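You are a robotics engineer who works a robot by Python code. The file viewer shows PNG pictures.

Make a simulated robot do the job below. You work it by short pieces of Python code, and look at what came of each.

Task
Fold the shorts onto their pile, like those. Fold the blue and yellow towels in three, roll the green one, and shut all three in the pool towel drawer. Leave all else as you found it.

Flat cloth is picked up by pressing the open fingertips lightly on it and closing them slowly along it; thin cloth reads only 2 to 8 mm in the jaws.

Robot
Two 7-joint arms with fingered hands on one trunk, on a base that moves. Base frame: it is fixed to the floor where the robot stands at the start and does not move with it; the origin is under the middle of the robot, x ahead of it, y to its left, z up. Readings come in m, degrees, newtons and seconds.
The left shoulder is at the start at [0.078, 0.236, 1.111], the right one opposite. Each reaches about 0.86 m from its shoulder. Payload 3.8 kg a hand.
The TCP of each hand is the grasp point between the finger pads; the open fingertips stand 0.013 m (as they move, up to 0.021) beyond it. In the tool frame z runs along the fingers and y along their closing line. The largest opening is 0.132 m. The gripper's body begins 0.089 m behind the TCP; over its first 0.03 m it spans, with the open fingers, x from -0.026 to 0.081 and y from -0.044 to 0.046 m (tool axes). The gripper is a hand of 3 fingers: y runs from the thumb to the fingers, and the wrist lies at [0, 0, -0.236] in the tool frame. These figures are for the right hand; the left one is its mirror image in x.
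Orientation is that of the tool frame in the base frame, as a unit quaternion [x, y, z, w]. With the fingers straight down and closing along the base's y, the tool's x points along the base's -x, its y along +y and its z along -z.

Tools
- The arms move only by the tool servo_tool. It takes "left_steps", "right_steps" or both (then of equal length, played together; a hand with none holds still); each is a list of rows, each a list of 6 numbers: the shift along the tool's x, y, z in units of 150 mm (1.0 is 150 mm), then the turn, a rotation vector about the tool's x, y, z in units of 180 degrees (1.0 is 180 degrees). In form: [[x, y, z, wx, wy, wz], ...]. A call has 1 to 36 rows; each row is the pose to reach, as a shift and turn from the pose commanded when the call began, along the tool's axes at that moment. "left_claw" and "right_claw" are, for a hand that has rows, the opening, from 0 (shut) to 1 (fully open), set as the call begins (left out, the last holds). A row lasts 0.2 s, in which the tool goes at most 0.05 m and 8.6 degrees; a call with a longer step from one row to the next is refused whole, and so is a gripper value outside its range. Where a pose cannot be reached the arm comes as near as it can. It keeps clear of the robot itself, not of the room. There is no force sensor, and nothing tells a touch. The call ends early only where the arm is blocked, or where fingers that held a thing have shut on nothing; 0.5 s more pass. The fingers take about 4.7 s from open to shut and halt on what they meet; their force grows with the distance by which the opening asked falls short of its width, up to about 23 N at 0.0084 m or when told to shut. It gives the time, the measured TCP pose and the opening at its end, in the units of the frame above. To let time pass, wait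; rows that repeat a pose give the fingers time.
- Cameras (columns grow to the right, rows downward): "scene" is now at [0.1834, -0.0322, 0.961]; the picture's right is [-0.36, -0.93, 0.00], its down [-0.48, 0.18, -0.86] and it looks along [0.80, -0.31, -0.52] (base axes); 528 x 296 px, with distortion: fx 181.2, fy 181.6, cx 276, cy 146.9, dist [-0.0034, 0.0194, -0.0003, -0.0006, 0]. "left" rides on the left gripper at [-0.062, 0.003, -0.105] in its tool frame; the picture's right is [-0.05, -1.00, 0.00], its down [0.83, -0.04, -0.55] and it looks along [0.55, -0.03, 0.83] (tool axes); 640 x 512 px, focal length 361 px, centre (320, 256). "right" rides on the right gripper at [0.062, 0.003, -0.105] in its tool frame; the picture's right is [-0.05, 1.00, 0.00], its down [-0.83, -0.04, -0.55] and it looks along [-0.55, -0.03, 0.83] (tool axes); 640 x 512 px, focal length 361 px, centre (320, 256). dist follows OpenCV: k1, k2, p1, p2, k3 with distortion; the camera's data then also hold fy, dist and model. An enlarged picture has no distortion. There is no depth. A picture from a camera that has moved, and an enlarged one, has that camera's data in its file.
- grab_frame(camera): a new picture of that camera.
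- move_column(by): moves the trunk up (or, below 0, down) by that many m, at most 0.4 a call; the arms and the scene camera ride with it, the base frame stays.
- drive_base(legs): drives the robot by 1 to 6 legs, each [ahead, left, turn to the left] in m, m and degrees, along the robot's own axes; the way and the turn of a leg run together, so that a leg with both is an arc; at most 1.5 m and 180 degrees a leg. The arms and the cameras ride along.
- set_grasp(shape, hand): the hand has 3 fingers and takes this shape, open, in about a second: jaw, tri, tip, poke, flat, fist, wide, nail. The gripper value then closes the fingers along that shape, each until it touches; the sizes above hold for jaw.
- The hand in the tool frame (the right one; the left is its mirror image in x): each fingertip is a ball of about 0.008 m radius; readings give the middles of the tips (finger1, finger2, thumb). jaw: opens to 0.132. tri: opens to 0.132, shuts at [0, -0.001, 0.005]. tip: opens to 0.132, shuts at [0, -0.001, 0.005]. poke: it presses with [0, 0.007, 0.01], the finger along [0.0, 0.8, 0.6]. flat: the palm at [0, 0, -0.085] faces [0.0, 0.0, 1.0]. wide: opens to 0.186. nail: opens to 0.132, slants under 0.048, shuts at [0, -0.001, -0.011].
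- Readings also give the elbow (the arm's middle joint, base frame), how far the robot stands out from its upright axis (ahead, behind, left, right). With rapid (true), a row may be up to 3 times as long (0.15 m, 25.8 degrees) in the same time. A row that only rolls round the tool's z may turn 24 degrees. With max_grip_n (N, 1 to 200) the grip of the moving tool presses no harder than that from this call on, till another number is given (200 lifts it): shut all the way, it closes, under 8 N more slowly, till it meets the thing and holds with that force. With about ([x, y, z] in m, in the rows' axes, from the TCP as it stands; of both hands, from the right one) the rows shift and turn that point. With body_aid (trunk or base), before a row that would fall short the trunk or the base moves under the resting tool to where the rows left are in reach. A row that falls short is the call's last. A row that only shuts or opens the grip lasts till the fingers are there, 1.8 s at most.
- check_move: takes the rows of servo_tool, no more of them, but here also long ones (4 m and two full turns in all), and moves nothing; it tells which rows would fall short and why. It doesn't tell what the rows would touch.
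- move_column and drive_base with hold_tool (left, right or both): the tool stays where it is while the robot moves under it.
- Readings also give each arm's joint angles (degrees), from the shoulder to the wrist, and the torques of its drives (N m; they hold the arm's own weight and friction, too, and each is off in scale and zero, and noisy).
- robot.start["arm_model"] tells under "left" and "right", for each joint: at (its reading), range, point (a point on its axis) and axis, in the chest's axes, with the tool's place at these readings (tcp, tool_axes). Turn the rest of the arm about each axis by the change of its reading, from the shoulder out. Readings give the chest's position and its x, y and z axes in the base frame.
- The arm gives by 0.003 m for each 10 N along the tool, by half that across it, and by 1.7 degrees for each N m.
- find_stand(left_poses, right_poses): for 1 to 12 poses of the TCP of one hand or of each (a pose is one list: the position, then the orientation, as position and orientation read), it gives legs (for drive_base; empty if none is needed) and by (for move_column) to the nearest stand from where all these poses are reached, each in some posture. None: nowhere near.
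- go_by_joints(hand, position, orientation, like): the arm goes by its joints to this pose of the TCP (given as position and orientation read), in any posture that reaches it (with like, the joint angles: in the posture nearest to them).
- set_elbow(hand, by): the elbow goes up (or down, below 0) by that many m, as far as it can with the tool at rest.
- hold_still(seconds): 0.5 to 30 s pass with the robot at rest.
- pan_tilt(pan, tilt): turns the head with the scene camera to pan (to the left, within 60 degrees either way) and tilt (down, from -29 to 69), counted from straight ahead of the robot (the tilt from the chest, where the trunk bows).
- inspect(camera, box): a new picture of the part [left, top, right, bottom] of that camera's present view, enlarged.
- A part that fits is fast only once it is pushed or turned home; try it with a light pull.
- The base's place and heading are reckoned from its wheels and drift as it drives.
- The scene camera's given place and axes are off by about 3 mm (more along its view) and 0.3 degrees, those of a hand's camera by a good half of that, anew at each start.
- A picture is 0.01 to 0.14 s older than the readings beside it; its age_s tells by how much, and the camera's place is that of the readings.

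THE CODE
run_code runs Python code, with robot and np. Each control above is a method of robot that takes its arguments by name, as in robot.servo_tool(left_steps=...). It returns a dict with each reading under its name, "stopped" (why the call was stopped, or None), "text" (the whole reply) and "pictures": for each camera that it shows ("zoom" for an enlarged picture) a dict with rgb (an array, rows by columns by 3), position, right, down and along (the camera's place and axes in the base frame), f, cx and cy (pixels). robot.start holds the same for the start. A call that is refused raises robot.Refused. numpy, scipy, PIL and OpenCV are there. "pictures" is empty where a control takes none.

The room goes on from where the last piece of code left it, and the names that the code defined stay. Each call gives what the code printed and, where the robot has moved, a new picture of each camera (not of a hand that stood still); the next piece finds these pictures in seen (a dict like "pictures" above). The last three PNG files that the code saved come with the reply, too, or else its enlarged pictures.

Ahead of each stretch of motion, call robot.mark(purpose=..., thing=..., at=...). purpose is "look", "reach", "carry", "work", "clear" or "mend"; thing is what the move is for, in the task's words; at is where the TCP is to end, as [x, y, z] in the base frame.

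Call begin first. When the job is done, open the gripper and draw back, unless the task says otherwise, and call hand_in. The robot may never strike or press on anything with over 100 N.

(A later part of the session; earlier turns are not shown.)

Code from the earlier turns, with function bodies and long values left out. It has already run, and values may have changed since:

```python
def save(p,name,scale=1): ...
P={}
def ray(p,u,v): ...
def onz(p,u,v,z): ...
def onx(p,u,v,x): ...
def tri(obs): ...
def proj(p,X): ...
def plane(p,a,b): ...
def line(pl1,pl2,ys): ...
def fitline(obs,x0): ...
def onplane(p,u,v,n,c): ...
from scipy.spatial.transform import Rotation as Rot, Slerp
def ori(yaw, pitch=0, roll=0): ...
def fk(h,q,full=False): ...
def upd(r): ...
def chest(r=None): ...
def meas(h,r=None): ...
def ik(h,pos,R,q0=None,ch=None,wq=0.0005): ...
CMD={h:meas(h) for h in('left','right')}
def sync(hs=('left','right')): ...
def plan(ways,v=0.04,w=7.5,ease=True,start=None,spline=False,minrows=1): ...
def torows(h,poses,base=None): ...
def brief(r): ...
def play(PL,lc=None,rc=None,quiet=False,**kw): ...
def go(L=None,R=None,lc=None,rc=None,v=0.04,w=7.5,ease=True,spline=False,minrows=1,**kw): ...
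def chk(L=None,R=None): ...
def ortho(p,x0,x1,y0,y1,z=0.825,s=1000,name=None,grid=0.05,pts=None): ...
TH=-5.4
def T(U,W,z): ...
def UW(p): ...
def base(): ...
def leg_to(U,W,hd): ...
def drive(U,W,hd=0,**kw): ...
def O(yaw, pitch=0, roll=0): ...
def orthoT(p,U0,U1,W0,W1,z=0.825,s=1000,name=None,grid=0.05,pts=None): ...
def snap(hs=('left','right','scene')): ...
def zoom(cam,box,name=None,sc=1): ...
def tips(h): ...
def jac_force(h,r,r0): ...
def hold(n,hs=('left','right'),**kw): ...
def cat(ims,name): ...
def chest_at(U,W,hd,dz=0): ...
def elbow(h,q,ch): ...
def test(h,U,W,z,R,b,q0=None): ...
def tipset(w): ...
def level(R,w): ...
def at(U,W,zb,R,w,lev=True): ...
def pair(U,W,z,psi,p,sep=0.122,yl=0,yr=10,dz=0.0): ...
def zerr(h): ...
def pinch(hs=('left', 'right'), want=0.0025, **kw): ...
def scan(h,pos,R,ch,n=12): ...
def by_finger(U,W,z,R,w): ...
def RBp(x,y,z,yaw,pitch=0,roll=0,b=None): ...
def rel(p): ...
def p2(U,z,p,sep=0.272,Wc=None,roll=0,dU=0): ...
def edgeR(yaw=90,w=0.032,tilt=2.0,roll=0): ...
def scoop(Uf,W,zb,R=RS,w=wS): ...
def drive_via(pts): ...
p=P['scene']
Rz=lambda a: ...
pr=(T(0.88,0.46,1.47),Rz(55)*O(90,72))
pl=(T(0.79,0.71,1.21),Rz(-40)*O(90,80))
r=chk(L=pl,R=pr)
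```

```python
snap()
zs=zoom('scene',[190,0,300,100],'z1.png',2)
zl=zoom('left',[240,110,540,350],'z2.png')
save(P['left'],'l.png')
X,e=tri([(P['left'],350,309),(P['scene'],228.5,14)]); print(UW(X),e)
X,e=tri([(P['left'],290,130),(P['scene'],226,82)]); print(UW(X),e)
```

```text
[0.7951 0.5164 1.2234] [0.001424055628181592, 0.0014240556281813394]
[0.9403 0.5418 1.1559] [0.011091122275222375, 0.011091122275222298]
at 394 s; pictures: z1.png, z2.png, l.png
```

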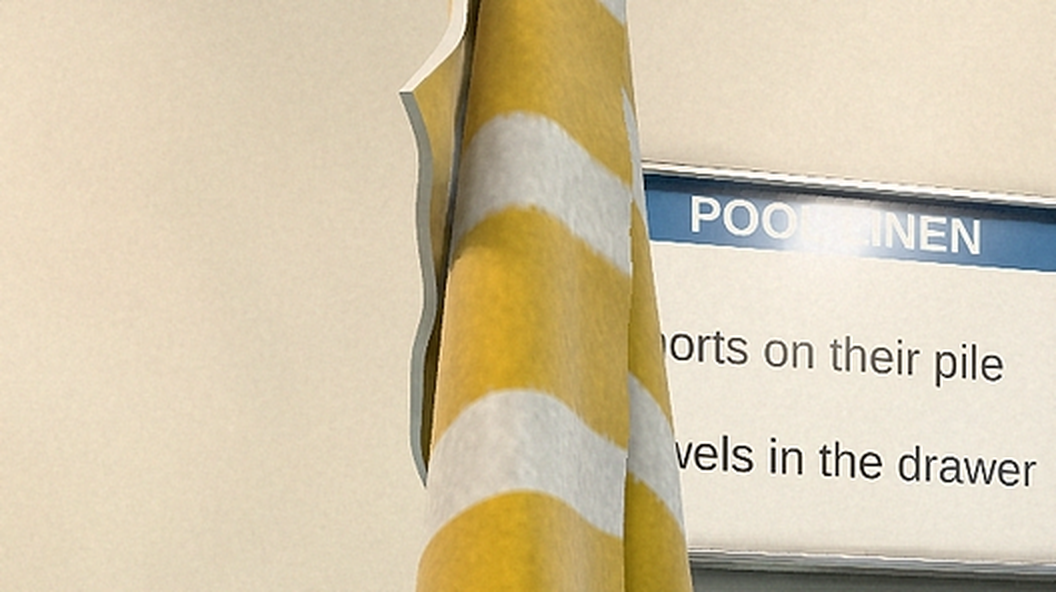

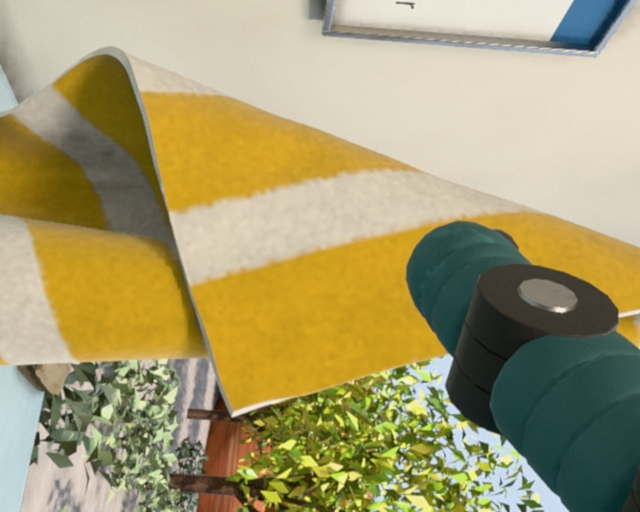

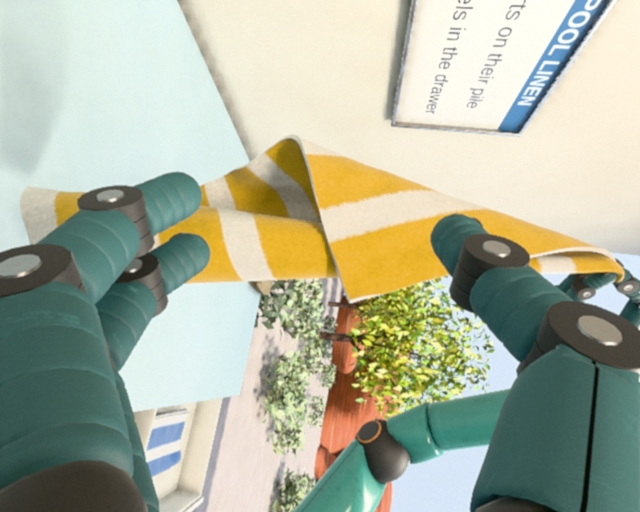

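```python
def Rtab(zv,yv):
    zv=np.array(zv,float); zv/=np.linalg.norm(zv); yv=np.array(yv,float); yv-=zv*(yv@zv); yv/=np.linalg.norm(yv)
    return Rz(TH)*Rot.from_matrix(np.c_[np.cross(yv,zv),yv,zv])
RG=Rtab([np.cos(np.radians(18)),-0.10,-np.sin(np.radians(18))],[0,-1,-0.1])
G=T(0.823,0.510,1.237); pre=(G-RG.apply([0,0,0.08]),RG)
mid=(T(0.745,0.62,1.24),Slerp([0,1],Rot.concatenate([CMD['left'][1],RG]))(0.55))
print(UW(pre[0]))
r=chk(L=[mid,pre,(G,RG)])
if 'every row' in r['text']:
    robot.mark(purpose="reach",thing="second corner of the yellow towel",at=[float(x) for x in G])
    go(L=[mid,pre],lc=0.30,spline=True,v=0.035)
    snap(); save(P['scene'],'s.png',2)
```

```text
[0.7473 0.518  1.2616]
left hand would fall short: row 2, 3 (row 2: joint 2 at its end (1 is at the shoulder); short by 0.043 m and 18.0 degrees; another posture of the arm reaches the last pose; with body_aid the robot looks for a place from which the rows are in reach)
left fingertips at the last pose, as now bent (base frame): [[0.859, 0.384, 1.221], [0.865, 0.382, 1.244], [0.883, 0.477, 1.238]]
at 395 s; pictures: scene
```

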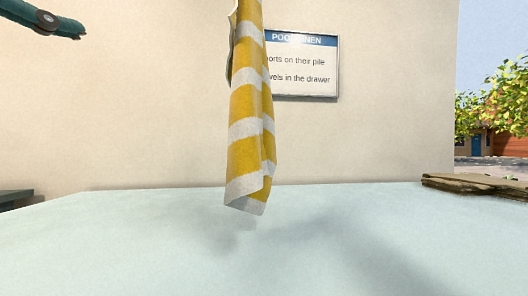

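```python
def RGf(az,dn,rl=0):
    a=np.radians(az);d=np.radians(dn)
    return Rtab([np.cos(d)*np.cos(a),np.cos(d)*np.sin(a),-np.sin(d)],[np.sin(a),-np.cos(a),-np.tan(np.radians(rl))])
for az,dn,rl in [(-10,18,5),(-20,18,5),(-20,10,20),(-30,15,15),(-20,0,20),(-30,15,30)]:
    R_=RGf(az,dn,rl); pre=(G-R_.apply([0,0,0.07]),R_)
    mid=(T(0.75,0.62,1.235),Slerp([0,1],Rot.concatenate([CMD['left'][1],R_]))(0.55))
    r=robot.check_move(left_steps=torows('left',[mid,pre,(G,R_)]))
    print(az,dn,rl,r['text'][:170].replace('\n',' | '), ik('left',pre[0],R_), ik('left',G,R_))
```

```text
-10 18 5 left hand would fall short: row 2, 3 (row 2: joint 2 at its end (1 is at the shoulder); short by 0.032 m and 13.0 degrees; another posture of the arm reaches the last pos (array([ 129.,   48.,  -47.,  130., -124.,  112.,  170.]), 0.0) (array([147.,  57., -80., 124.,  57., -84.,  -1.]), 0.0)
-20 18 5 left hand would fall short: row 3 (row 3: joint 2 at its end (1 is at the shoulder); short by 0.057 m and 0.0 degrees; another posture of the arm reaches the last pose; w (array([ 139.,   67.,  -61.,  134., -116.,   84.,  170.]), 0.0) (array([147.,  65., -83., 127.,  57., -69.,  -6.]), 0.0)
-20 10 20 left hand would fall short: row 3 (row 3: joint 2 at its end (1 is at the shoulder); short by 0.051 m and 0.0 degrees; another posture of the arm reaches the last pose; w (array([ 130.,   64.,  -55.,  141., -129.,   90.,  158.]), 0.0) (array([148.,  65., -88., 132.,  43., -70., -12.]), 0.0)
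-30 15 15 every row is in reach | left fingertips at the last pose, as now bent (base frame): [[0.843, 0.395, 1.213], [0.843, 0.387, 1.236], [0.901, 0.464, 1.248]] (array([ 129.,   76.,  -55.,  137., -117.,   69.,  151.]), 0.0) (array([ 121.,   65.,  -54.,  128., -127.,   70.,  147.]), 0.0)
-20 0 20 left hand would fall short: row 1, 2, 3 (row 1: joint 4 at its end (1 is at the shoulder); short by 0.01 m and 4.0 degrees; another posture of the arm reaches the last po (array([  97.,   30.,  -24.,  142.,   17., -113.,  -60.]), 0.0193) (array([140.,  64., -85., 136.,  26., -77.,  -7.]), 0.0)
-30 15 30 every row is in reach | left fingertips at the last pose, as now bent (base frame): [[0.845, 0.403, 1.203], [0.842, 0.391, 1.224], [0.901, 0.458, 1.259]] (array([ 130.,   77.,  -57.,  137., -117.,   68.,  137.]), 0.0) (array([ 122.,   66.,  -56.,  128., -127.,   69.,  133.]), 0.0)
at 395 s; pictures: scene
```

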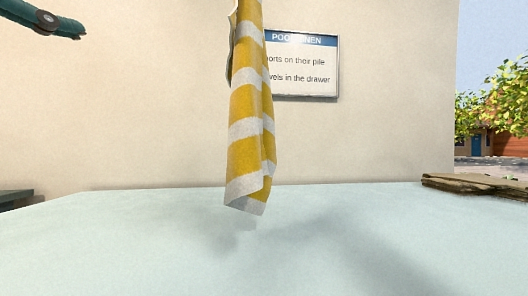

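```python
RG=RGf(-29,15,15)
pre=(T(0.752,0.530,1.255),RG)
mid=(T(0.75,0.63,1.235),Slerp([0,1],Rot.concatenate([CMD['left'][1],RG]))(0.55))
r=chk(L=[mid,pre,(G,RG)])
if 'every row' in r['text']:
    robot.mark(purpose="reach",thing="second corner of the yellow towel",at=[float(x) for x in G])
    go(L=[mid,pre],lc=0.32,spline=True,v=0.035)
    snap(); save(P['scene'],'s.png',2); print(tips('left'))
```

```text
every row is in reach
left fingertips at the last pose, as now bent (base frame): [[0.843, 0.395, 1.213], [0.844, 0.387, 1.236], [0.901, 0.464, 1.248]]
t 397.7 
 l p[0.7987, 0.4559, 1.2547] err(mm)[ 0.2 -1.  -0.3] 0.2deg w 0.0418 q[112, 57, -31, 137, -122, 93, 144] elb[0.73 0.83 1.19]
 r p[0.919, 0.3746, 1.4697] err(mm)[-0.4 -0.5 -0.3] 0.2deg w 0.0000 q[139, 58, -45, 65, -75, 71, 0] elb[0.64 0.09 1.3 ]
 base [0.348, 0.4667, -4.2] chest [0.3817, 0.4649, 1.1071] stopped: None
[[0.7403 0.507  1.2355]
 [0.7424 0.4993 1.2574]
 [0.7716 0.552  1.2608]]
at 398 s; pictures: scene, left, s.png
```

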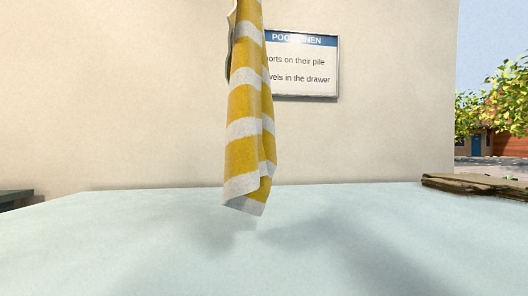

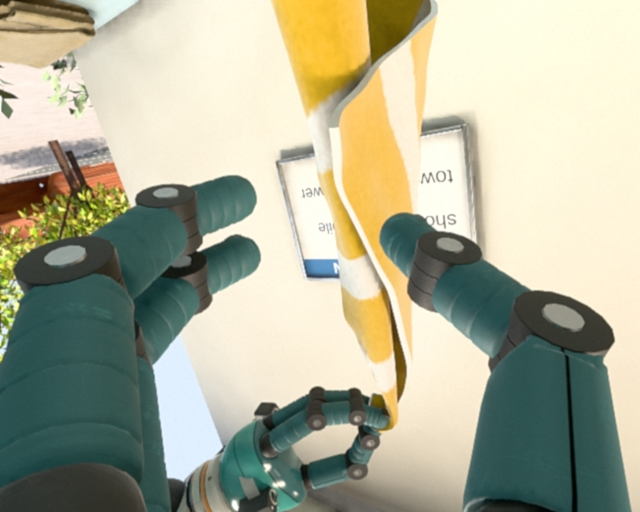

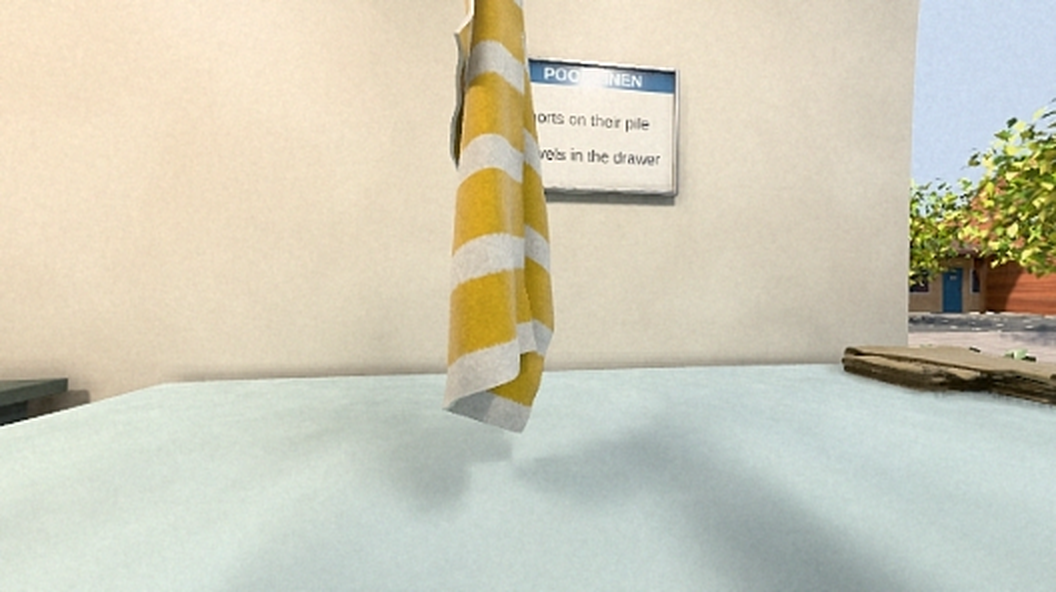

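```python
X,e=tri([(P['left'],333,127),(P['scene'],228,17)]); print('C2',UW(X),e)
X,e=tri([(P['left'],333,127),(zl,232,415)]); print('C2',UW(X),e)
def onW(p,u,v,W):
    o,d=ray(p,u,v); a=UW(o); b=UW(o+d); t=(W-a[1])/(b[1]-a[1]); return a+(b-a)*t
for W in (0.46,0.475,0.49): print('body front',onW(zl,205,358,W))
# long edge at first stripe border
X,e=tri([(P['left'],372,65),(zl,190,287)]); print('long edge',UW(X),e)
for v in (0,100,160,230,290):
    pass
for (u,v) in [(345,200),(365,245)]:
    for W in (0.50,0.51): print('short',W,onW(P['left'],u,v,W))
for W in (0.50,0.51): print('short z',onW(zl,330,385,W))
for W in (0.46,0.47,0.48): print('body sil',onW(P['left'],305,115,W))
zoom('left',[230,20,470,260],'z2.png')
```

```text
C2 [0.7954 0.5164 1.2218] [0.0010672168599523439, 0.001067216859952375]
C2 [0.8001 0.5128 1.2215] [0.0008983672417052597, 0.0008983672417050311]
body front [0.8342 0.46   1.2028]
body front [0.8307 0.475  1.2038]
body front [0.8272 0.49   1.2048]
long edge [0.8515 0.5128 1.1954] [0.00020458823347949785, 0.00020458823347954607]
short 0.5 [0.8216 0.5    1.2591]
short 0.51 [0.8042 0.51   1.2556]
short 0.5 [0.8355 0.5    1.2895]
short 0.51 [0.8166 0.51   1.2828]
short z [0.8211 0.5    1.2591]
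short z [0.8189 0.51   1.2581]
body sil [0.86   0.46   1.2105]
body sil [0.8449 0.47   1.2116]
body sil [0.8298 0.48   1.2127]
at 398 s; pictures: z2.png
```

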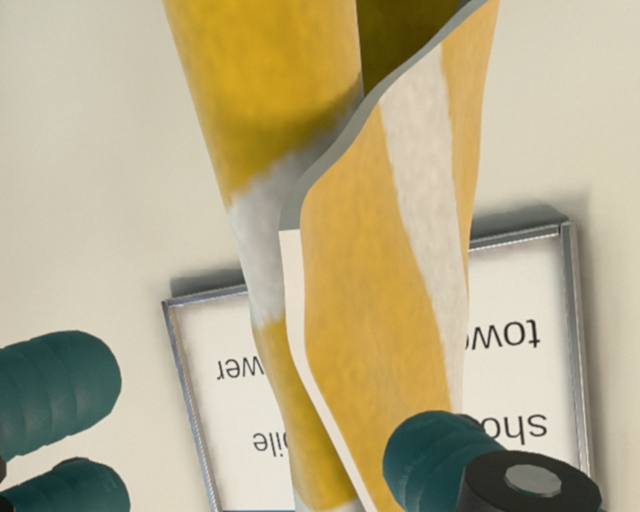

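```python
G=T(0.818,0.511,1.233)
robot.mark(purpose="reach",thing="second corner of the yellow towel",at=[float(x) for x in G])
go(L=(G,RG),v=0.025,lc=0.27,quiet=True)
snap(('left',)); save(P['left'],'l0.png')
r=hold(1,hs=('left',),lc=0,quiet=True)
if r['left_grip_width']>0.012: r=hold(1,hs=('left',),lc=0,quiet=True)
brief(r); snap(); zoom('left',[200,100,440,340],'z2.png'); save(P['scene'],'s.png',2)
```

```text
t 402.7 
 l p[0.8623, 0.4311, 1.2329] err(mm)[-0.2 -0.7 -0.1] 0.2deg w 0.0000 q[107, 54, -37, 129, -132, 84, 138] elb[0.74 0.82 1.16]
 r p[0.9192, 0.3745, 1.4696] err(mm)[-0.2 -0.6 -0.4] 0.2deg w 0.0000 q[138, 58, -45, 65, -75, 71, 0] elb[0.64 0.09 1.3 ]
 base [0.348, 0.4667, -4.2] chest [0.3817, 0.4648, 1.1079] stopped: None
at 403 s; pictures: scene, left, l0.png, z2.png, s.png
```

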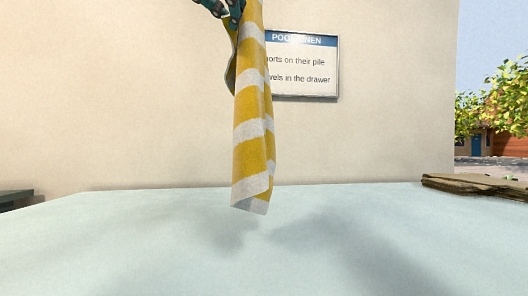

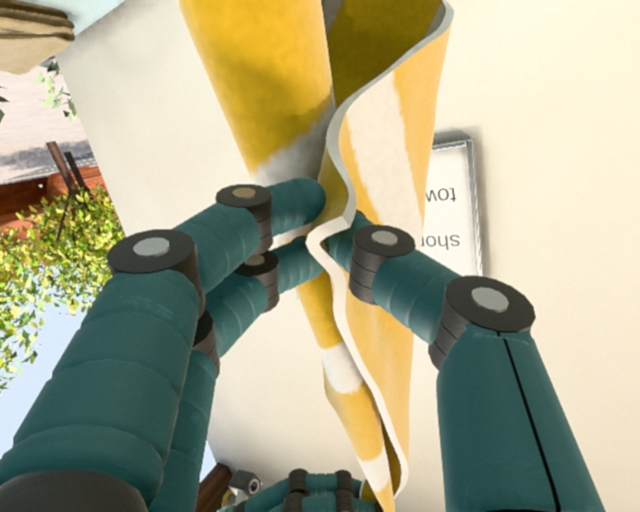

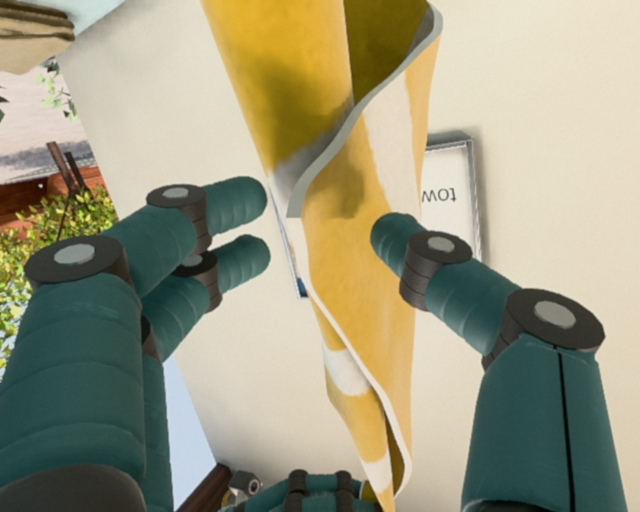

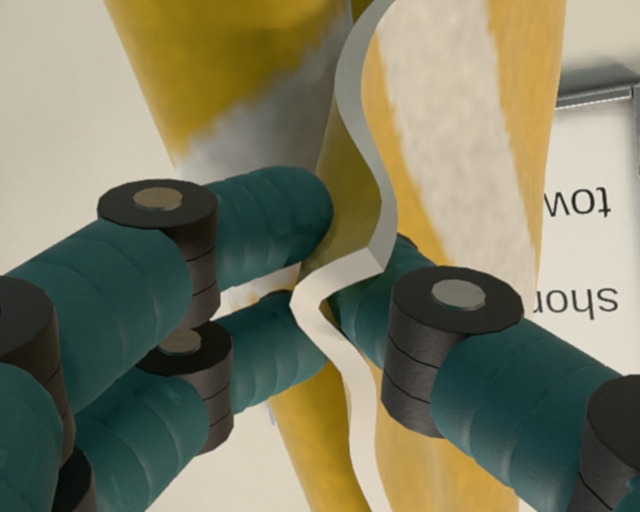

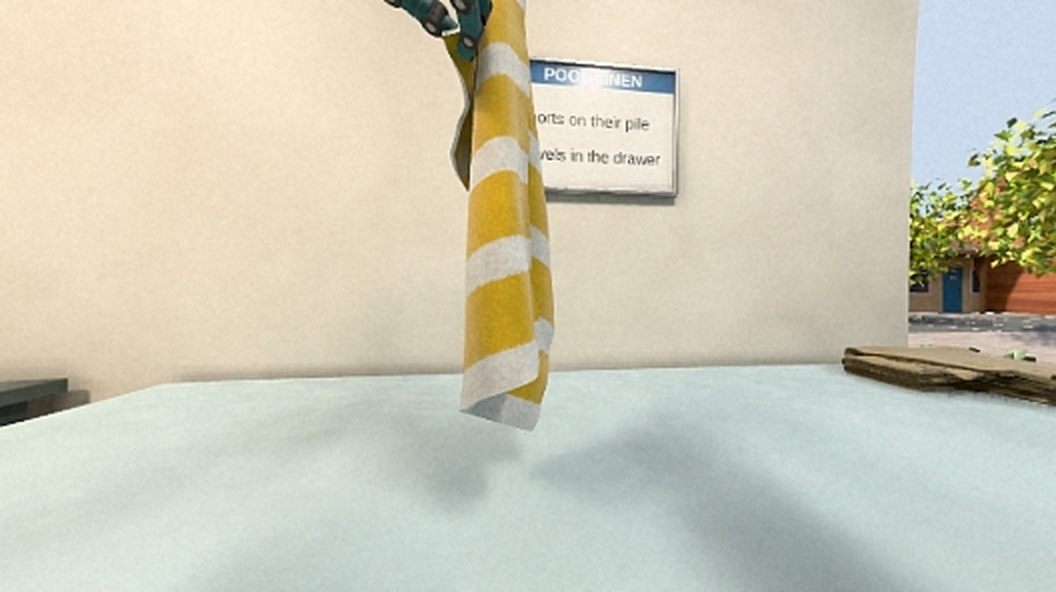

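```python
WB=0.50
Lp,Rp=p2(0.76,1.37,66,0.285)
r=chk(L=Lp,R=Rp)
if 'every row' in r['text']:
    robot.mark(purpose="work",thing="spread the yellow towel",at=[float(x) for x in Lp[0]])
    go(L=Lp,R=Rp,v=0.03,w=6)
    upd(robot.pan_tilt(pan=0,tilt=8))
    snap(); save(P['scene'],'s.png',2)
```

```text
every row is in reach
left fingertips at the last pose, as now bent (base frame): [[0.821, 0.579, 1.362], [0.82, 0.555, 1.364], [0.825, 0.567, 1.376]]
right fingertips at the last pose, as now bent (base frame): [[0.792, 0.272, 1.374], [0.794, 0.296, 1.364], [0.795, 0.283, 1.376]]
t 408.1 
 l p[0.8172, 0.5668, 1.3699] err(mm)[ 0.1 -1.3 -0.1] 0.2deg w 0.0000 q[149, 69, -55, 114, -102, 105, 71] elb[0.64 0.85 1.33]
 r p[0.7897, 0.2839, 1.3699] err(mm)[-0.6 -0.5 -0.1] 0.3deg w 0.0000 q[154, 73, -62, 115, -99, 103, 73] elb[0.56 0.04 1.34]
 base [0.348, 0.4667, -4.2] chest [0.3819, 0.4646, 1.1067] stopped: None
at 410 s; pictures: scene, right, left, s.png
```

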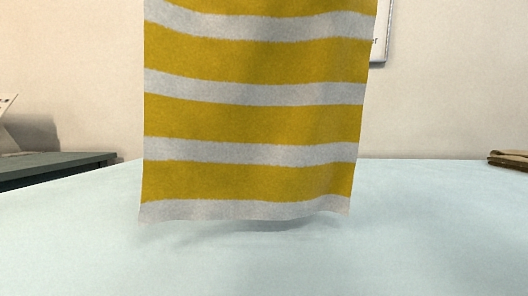

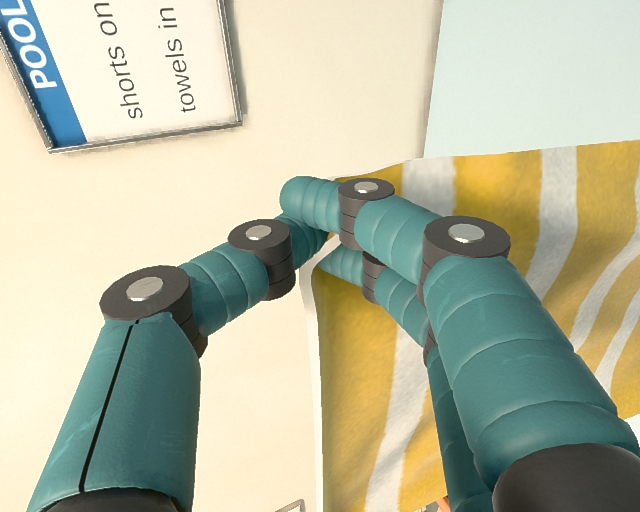

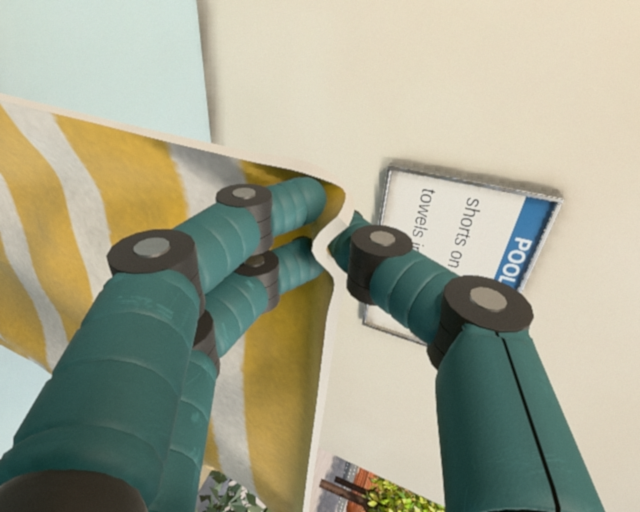

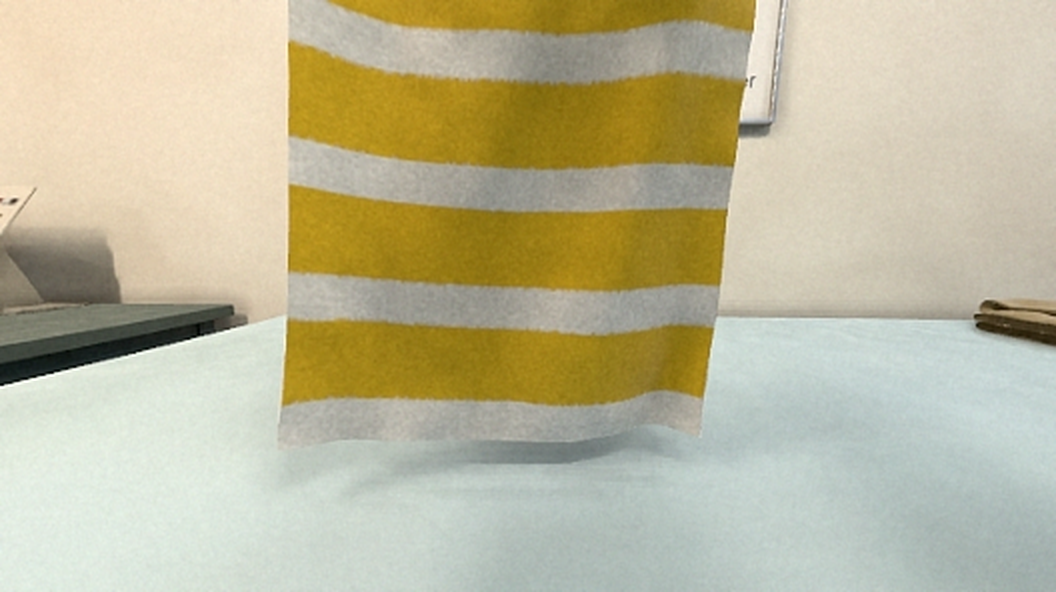

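```python
def two(ws,sep=0.285,**k):
    Ls,Rs=zip(*[p2(U,z,p,sep,**k) for U,z,p in ws]); return list(Ls),list(Rs)
for U in (0.77,0.785,0.80):
    o,d=ray(P['scene'],270,221); a=UW(o); b=UW(o+d); print(a+(b-a)*(U-a[0])/(b[0]-a[0]))
ws=[(0.675,1.345,50),(0.685,1.31,48),(0.735,1.28,47),(0.81,1.225,48),(0.88,1.17,52),(0.93,1.14,55)]
Ls,Rs=two(ws); r=chk(Ls,Rs)
```

```text
[0.77   0.5167 0.8408]
[0.785  0.5175 0.832 ]
[0.8    0.5183 0.8233]
every row is in reach
left fingertips at the last pose, as now bent (base frame): [[0.989, 0.564, 1.132], [0.988, 0.54, 1.133], [0.995, 0.551, 1.144]]
right fingertips at the last pose, as now bent (base frame): [[0.962, 0.256, 1.143], [0.962, 0.28, 1.134], [0.964, 0.267, 1.144]]
at 412 s; pictures: scene
```

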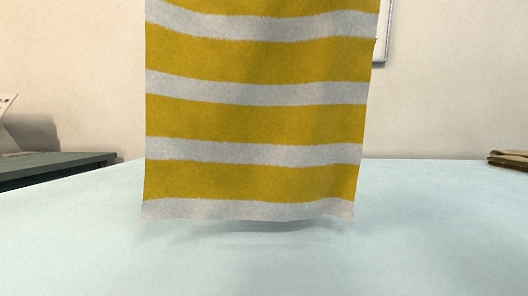

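```python
snap(); p=P['scene']
def onU(p,u,v,U):
    o,d=ray(p,u,v); a=UW(o); b=UW(o+d); return a+(b-a)*(U-a[0])/(b[0]-a[0])
im=p['rgb'].astype(float); col=(im[:,255:265,0]-im[:,255:265,2]).mean(1)
ed=[v+0.5+(50-col[v])/(col[v+1]-col[v]) for v in range(0,230) if (col[v]-50)*(col[v+1]-50)<0]; print(np.round(ed,1))
for U in (0.74,0.76,0.78):
    zs=np.array([onU(p,260,v,U)[2] for v in ed+[220]]); print(U,zs.round(3), (zs[:-2]-zs[2:]).round(3), onU(p,145,100,U)[1].round(3),onU(p,366,100,U)[1].round(3))
print(UW(p['position']))
zoom('scene',[130,170,380,260],'z1.png',2)
```

```text
[ 16.9  40.8  85.  105.6 144.3 164.  201.5]
0.74 [1.126 1.099 1.046 1.02  0.969 0.942 0.888 0.86 ] [0.08  0.079 0.077 0.078 0.081 0.082] 0.679 0.39
0.76 [1.137 1.108 1.05  1.022 0.967 0.937 0.878 0.848] [0.087 0.086 0.083 0.085 0.088 0.089] 0.694 0.381
0.78 [1.147 1.116 1.054 1.024 0.964 0.932 0.869 0.837] [0.093 0.092 0.09  0.091 0.095 0.096] 0.708 0.371
[0.4971 0.5018 0.9999]
at 412 s; pictures: z1.png
```

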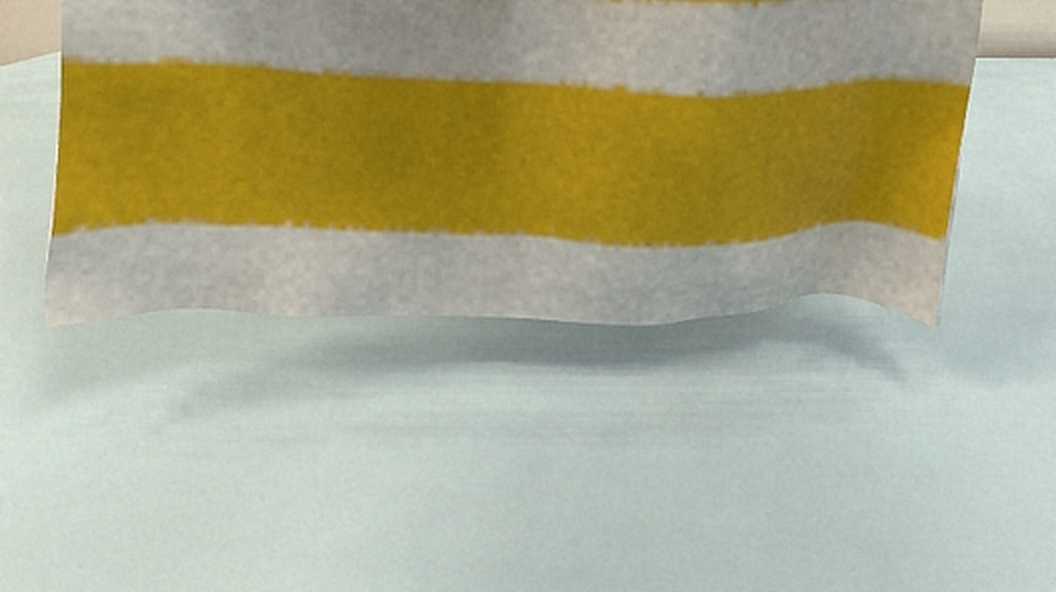

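```python
ws=[(0.675,1.365,52),(0.682,1.338,48),(0.735,1.305,47),(0.81,1.25,48),(0.88,1.19,52),(0.935,1.14,55)]
Ls,Rs=two(ws)
robot.mark(purpose="work",thing="lay the yellow towel flat",at=[float(x) for x in Ls[-1][0]])
go(Ls[:1],Rs[:1],v=0.015,quiet=True)
go(Ls[1:4],Rs[1:4],v=0.025,spline=True)
snap(); save(P['scene'],'s.png',2)
```

```text
t 415.8 
 l p[0.8668, 0.5624, 1.2496] err(mm)[-0.1 -1.  -0.4] 0.4deg w 0.0000 q[139, 69, -62, 112, -96, 99, 72] elb[0.67 0.85 1.29]
 r p[0.8399, 0.2794, 1.2502] err(mm)[-0.1 -0.3  0.2] 0.4deg w 0.0000 q[142, 72, -66, 114, -94, 98, 73] elb[0.59 0.03 1.3 ]
 base [0.348, 0.4667, -4.2] chest [0.3818, 0.4648, 1.1068] stopped: None
at 416 s; pictures: scene, right, left, s.png
```

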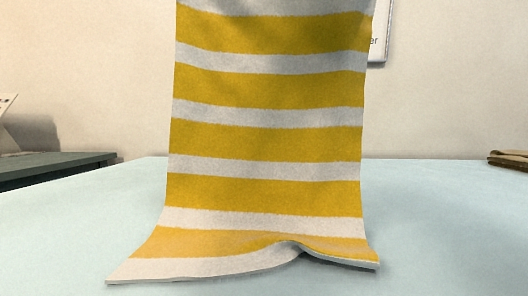

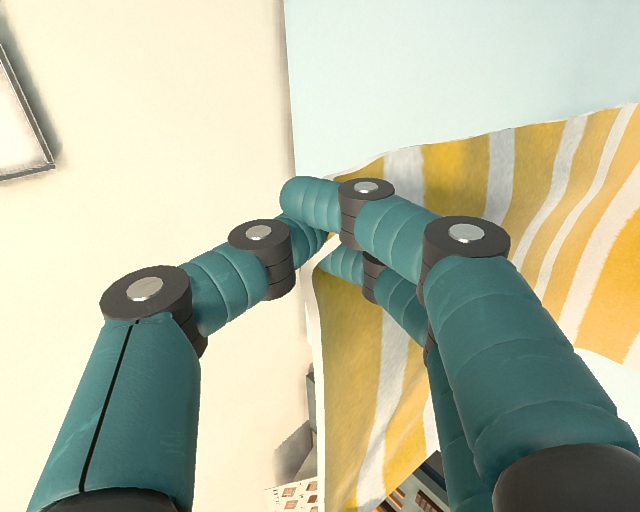

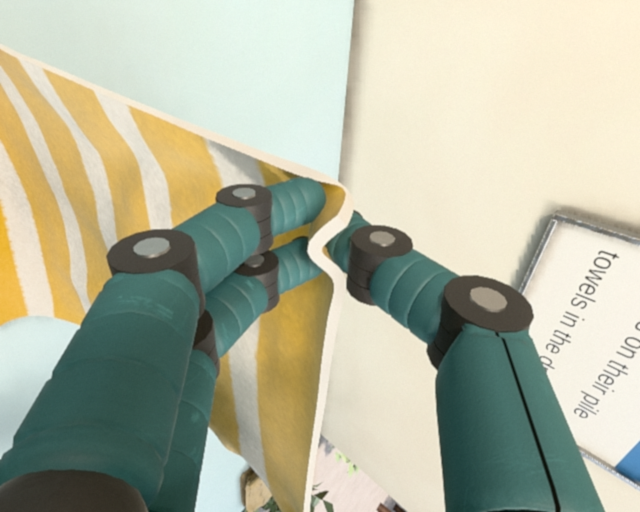

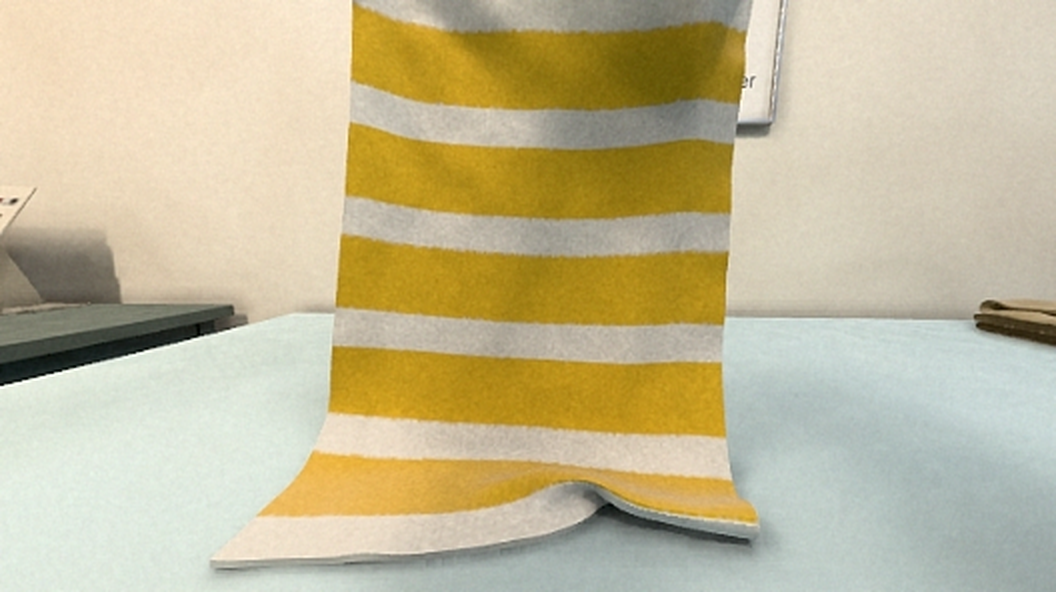

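```python
ws=[(0.745,1.315,48),(0.675,1.372,50)]
Ls,Rs=two(ws)
robot.mark(purpose="mend",thing="tucked hem of the yellow towel",at=[float(x) for x in Ls[-1][0]])
go(Ls,Rs,v=0.022,spline=True,quiet=True)
upd(robot.pan_tilt(pan=0,tilt=20))
snap(); save(P['scene'],'s.png',2)
```

```text
at 420 s; pictures: scene, right, left, s.png
```

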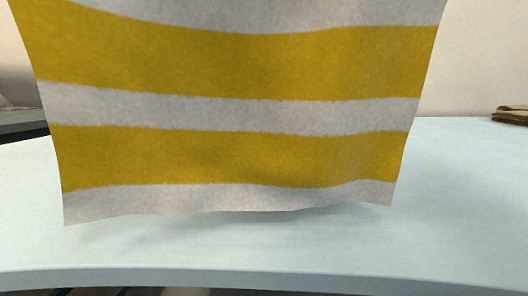

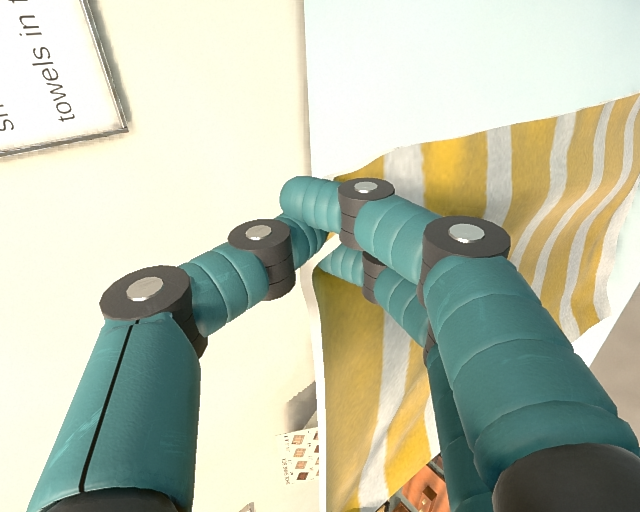

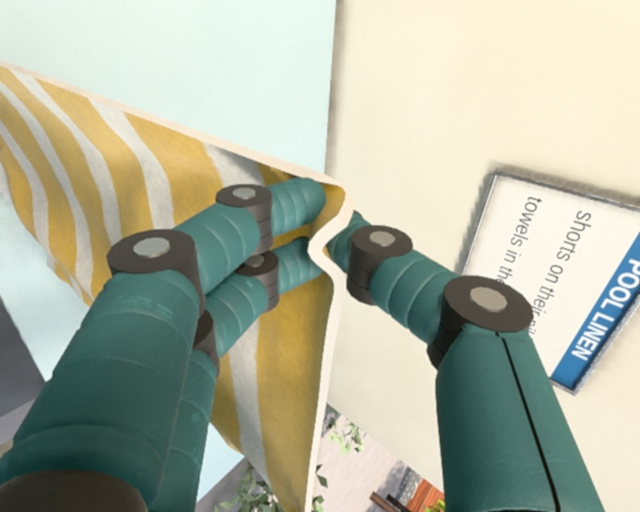

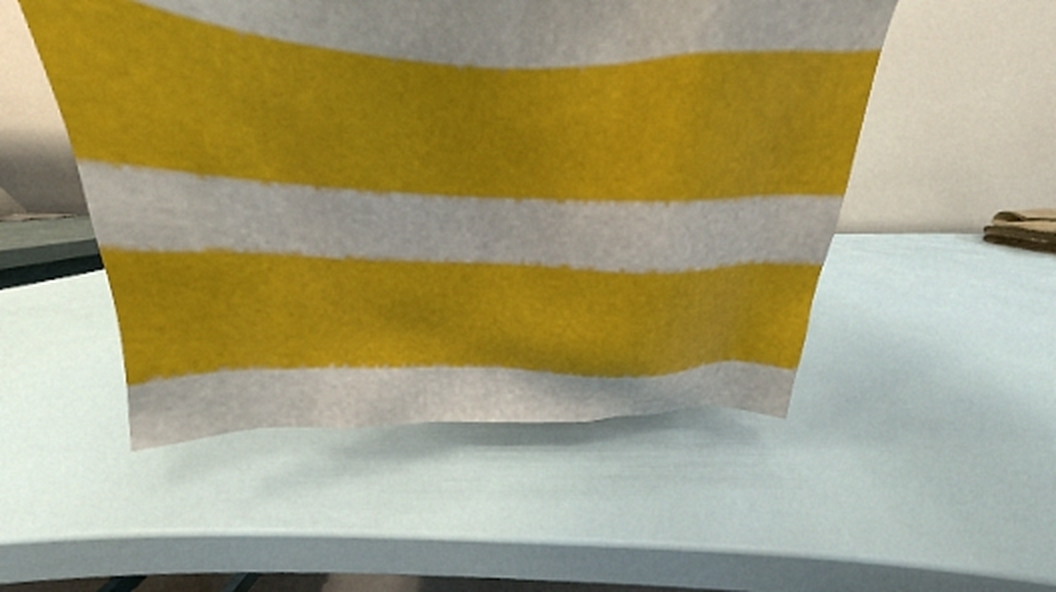

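```python
p=P['scene']
for uv in [(20,269.5),(140,267),(264,268.5),(400,273),(520,283)]: print(UW(onz(p,*uv,0.82)).round(3))
for b in (0.20,0.22):
  for U,z,pp in [(0.58,1.25,45),(1.0,0.98,33),(1.02,0.98,35),(0.985,0.955,22),(0.94,0.93,10),(0.94,0.855,10)]:
    Lp,Rp=p2(U,z,pp,0.285); ch=chest_at(b,0.5,1.2) 
    print(b,U,z,ik('left',*Lp,None,ch),ik('right',*Rp,None,ch)[1])
```

```text
[0.619 0.73  0.82 ]
[0.616 0.628 0.82 ]
[0.615 0.515 0.82 ]
[0.615 0.394 0.82 ]
[0.614 0.302 0.82 ]
0.2 0.58 1.25 (array([150.,  73., -58., 126., -77., 106.,  87.]), 0.0) 0.0
0.2 1.0 0.98 (array([ 117.,   33.,  -78.,   36., -100.,   65.,   30.]), 0.0) 0.0
0.2 1.02 0.98 (array([118.,  25., -77.,  20., -99.,  62.,  22.]), 0.0) 0.0
0.2 0.985 0.955 (array([119.,  21., -84.,  11., -86.,  71.,  15.]), 0.0065) 0.0001
0.2 0.94 0.93 (array([118.,  21., -84.,  11., -83.,  82.,  14.]), 0.0074) 0.0008
0.2 0.94 0.855 (array([112.,  19., -83.,  11., -84.,  75.,  15.]), 0.0067) 0.0001
0.22 0.58 1.25 (array([153.,  73., -57., 128., -74., 107.,  89.]), 0.0) 0.0
0.22 1.0 0.98 (array([ 116.,   39.,  -78.,   49., -102.,   66.,   38.]), 0.0) 0.0
0.22 1.02 0.98 (array([ 116.,   35.,  -78.,   41., -102.,   63.,   34.]), 0.0) 0.0
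0.22 0.985 0.955 (array([117.,  30., -76.,  31., -96.,  75.,  26.]), 0.0) 0.0
0.22 0.94 0.93 (array([115.,  29., -75.,  30., -92.,  85.,  24.]), 0.0) 0.0
0.22 0.94 0.855 (array([109.,  28., -76.,  31., -93.,  78.,  25.]), 0.0) 0.0
at 420 s; pictures: none, as the robot has not moved
```

```python
robot.mark(purpose="work",thing="lay the yellow towel flat",at=[float(x) for x in T(0.91,0.64,1.14)])
drive(0.222,0.50,0)
print(UW(CMD['left'][0]),UW(CMD['right'][0]))
ws=[(0.585,1.32,47),(0.588,1.26,45),(0.67,1.215,42),(0.765,1.165,42),(0.845,1.135,45),(0.912,1.14,55)]
Ls,Rs=two(ws); r=chk(Ls,Rs)
if 'every row' in r['text']:
    go(Ls,Rs,v=0.025,spline=True)
    snap(); save(P['scene'],'s.png',2)
```

```text
leg [-0.081  0.003 -1.2  ] took 2.0 now UW [0.2258 0.503 ] hd 0.0 None chest [0.3045, 0.4746, 1.1068]
[0.6    0.6375 1.3719] [0.594  0.3535 1.3717]
every row is in reach
left fingertips at the last pose, as now bent (base frame): [[0.97, 0.566, 1.132], [0.969, 0.542, 1.134], [0.976, 0.553, 1.144]]
right fingertips at the last pose, as now bent (base frame): [[0.943, 0.258, 1.144], [0.944, 0.282, 1.134], [0.946, 0.27, 1.144]]
t 426.7 
 l p[0.9674, 0.5533, 1.14] err(mm)[-1.  -0.5  0. ] 0.1deg w 0.0000 q[123, 63, -74, 98, -121, 75, 68] elb[0.65 0.84 1.22]
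 r p[0.9401, 0.27, 1.1406] err(mm)[-1.5 -0.1  0.6] 0.2deg w 0.0000 q[125, 64, -77, 98, -120, 73, 68] elb[0.57 0.05 1.23]
 base [0.2719, 0.4795, -5.4] chest [0.3036, 0.4747, 1.1066] stopped: None
at 427 s; pictures: scene, right, left, s.png
```

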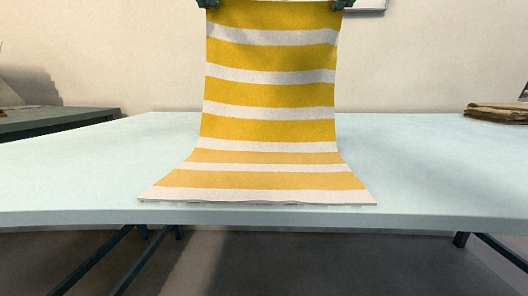

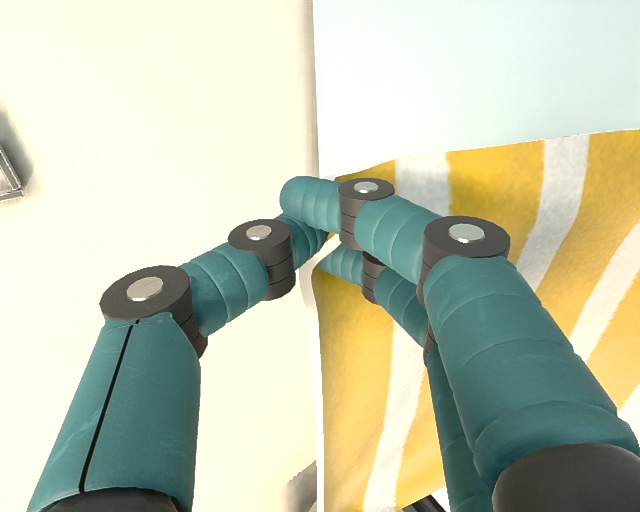

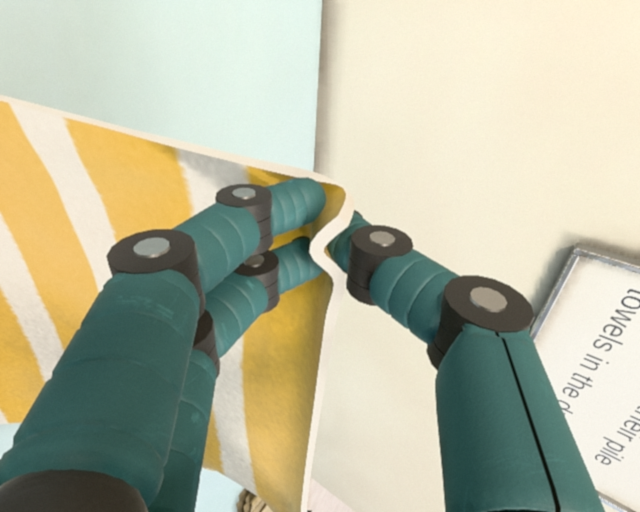

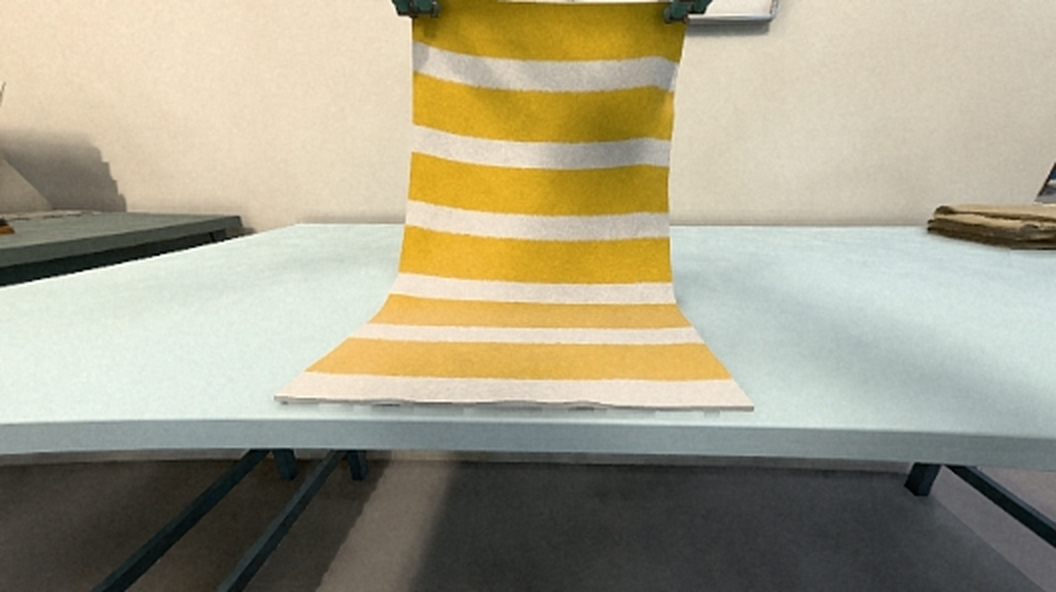

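```python
p=P['scene']
for uv in [(137.5,199),(376.5,203.5),(257,201)]: print(UW(onz(p,*uv,0.824)).round(3))
print('edge',UW(onz(p,264,212.5,0.82)).round(3))
im=p['rgb'].astype(float); col=(im[:,252:262,0]-im[:,252:262,2]).mean(1)
ed=[v+0.5+(50-col[v])/(col[v+1]-col[v]) for v in range(120,200) if (col[v]-50)*(col[v+1]-50)<0]
print([UW(onz(p,257,v,0.824))[0].round(3) for v in ed])
d=-0.025
ws=[(0.95,1.09,45),(1.005+d+0.012,1.025,40),(1.028+d+0.008,0.985,35),(1.01+d+0.004,0.958,24),(0.96+d,0.93,12),(0.905+d,0.89,0),(0.874+d,0.85,-8)]
Ls,Rs=two(ws,0.283); r=chk(Ls,Rs)
```

```text
[0.634 0.696 0.824]
[0.624 0.365 0.824]
[0.629 0.528 0.824]
edge [0.61  0.517 0.82 ]
[np.float64(0.883), np.float64(0.827), np.float64(0.744), np.float64(0.72), np.float64(0.654)]
every row is in reach
left fingertips at the last pose, as now bent (base frame): [[0.899, 0.571, 0.845], [0.899, 0.547, 0.845], [0.912, 0.557, 0.844]]
right fingertips at the last pose, as now bent (base frame): [[0.882, 0.265, 0.849], [0.875, 0.29, 0.846], [0.884, 0.277, 0.848]]
at 429 s; pictures: scene
```

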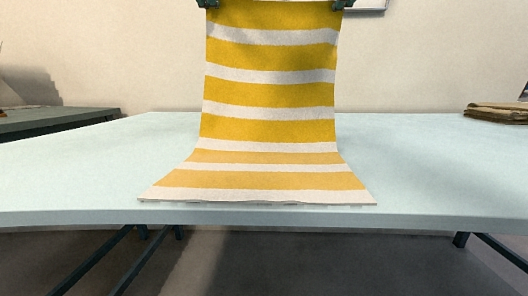

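```python
snap(); p=P['scene']
print(proj(p,np.array([meas('left')[0],meas('right')[0]])))
a=orthoT(p,0.58,0.95,0.28,0.78,z=0.824,s=1400)
b=orthoT(P['right'],0.58,0.95,0.28,0.78,z=0.824,s=1400)
cat([a,b],'o.png')
zoom('scene',[180,0,370,100],'z1.png',2)
```

```text
[[213.2478   3.8969   0.4084]
 [340.7521   3.5081   0.4074]]
at 429 s; pictures: o.png, z1.png
```

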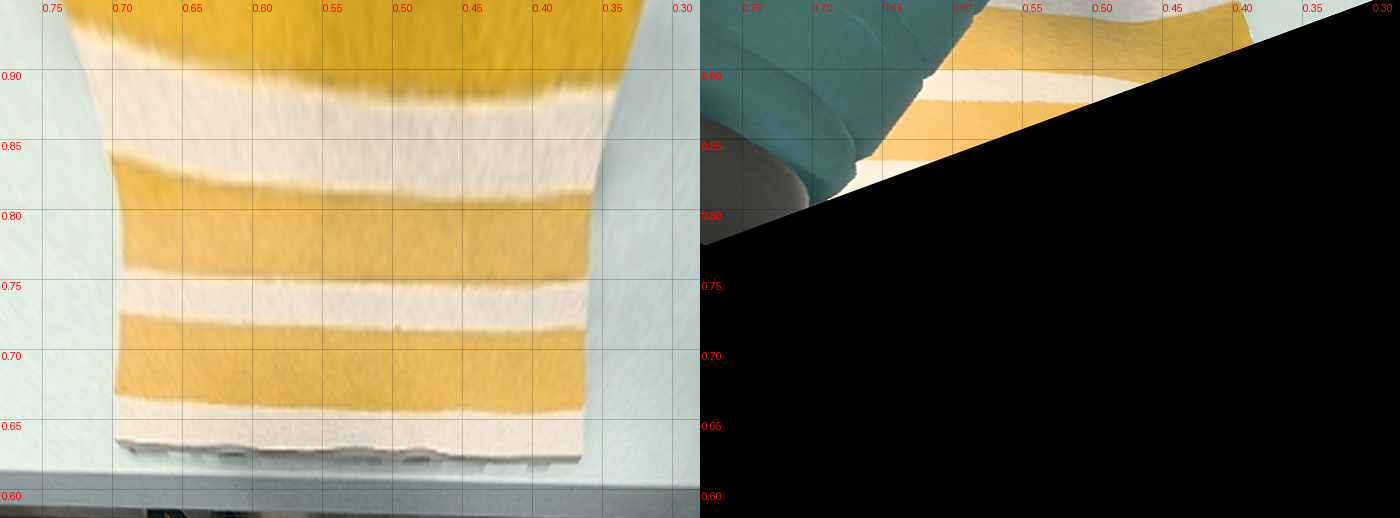

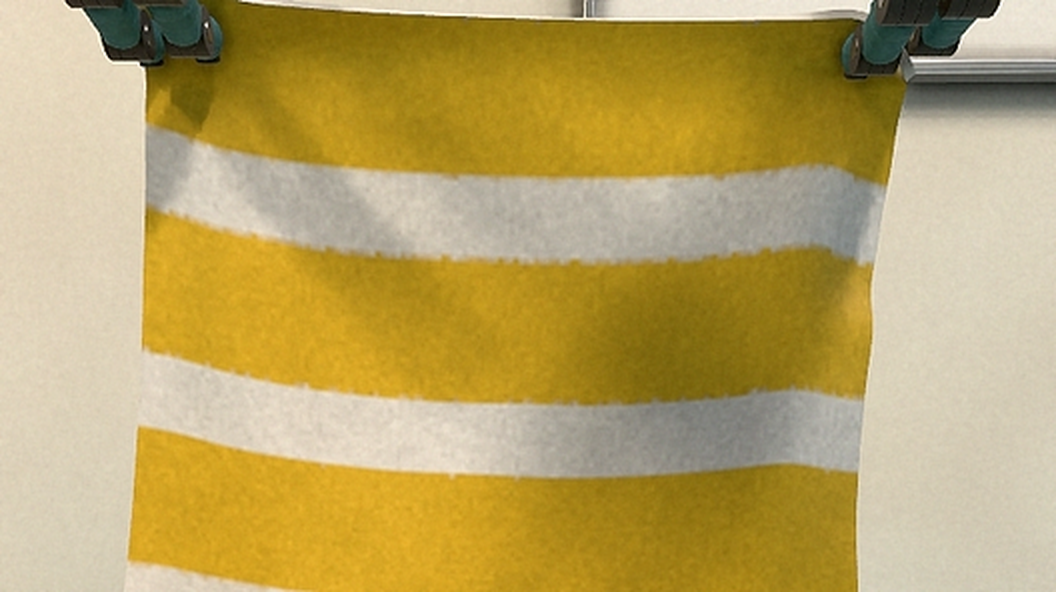

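```python
WB=0.52
ws=[(0.94,1.09,46),(0.982,1.035,40),(0.996,0.995,34),(0.978,0.966,23),(0.927,0.938,11),(0.869,0.895,0),(0.836,0.851,-8)]
Ls,Rs=two(ws,0.284,dU=0.004); r=chk(Ls,Rs)
if 'every row' in r['text']:
    robot.mark(purpose="work",thing="first fold of the yellow towel",at=[float(x) for x in Ls[-1][0]])
    go(Ls,Rs,v=0.022,spline=True)
    snap(); save(P['scene'],'s.png',2)
    a=orthoT(P['scene'],0.58,1.05,0.28,0.78,z=0.824,s=1000)
    b=orthoT(P['left'],0.58,1.05,0.28,0.78,z=0.826,s=1000)
    c=orthoT(P['right'],0.58,1.05,0.28,0.78,z=0.826,s=1000)
    cat([a,b,c],'o.png')
```

```text
every row is in reach
left fingertips at the last pose, as now bent (base frame): [[0.892, 0.592, 0.846], [0.892, 0.568, 0.846], [0.905, 0.579, 0.845]]
right fingertips at the last pose, as now bent (base frame): [[0.867, 0.286, 0.85], [0.86, 0.311, 0.847], [0.869, 0.298, 0.849]]
t 433.4 
 l p[0.8973, 0.5796, 0.8516] err(mm)[-1.3 -0.4  0.6] 0.1deg w 0.0000 q[105, 42, -75, 56, -85, 93, 37] elb[0.69 0.76 1.1 ]
 r p[0.8624, 0.298, 0.8513] err(mm)[-1.5 -0.   0.3] 0.4deg w 0.0000 q[106, 40, -77, 58, -83, 92, 42] elb[0.64 0.14 1.11]
 base [0.2719, 0.4795, -5.4] chest [0.3031, 0.4744, 1.1072] stopped: None
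at 433 s; pictures: scene, right, left, s.png, o.png
```

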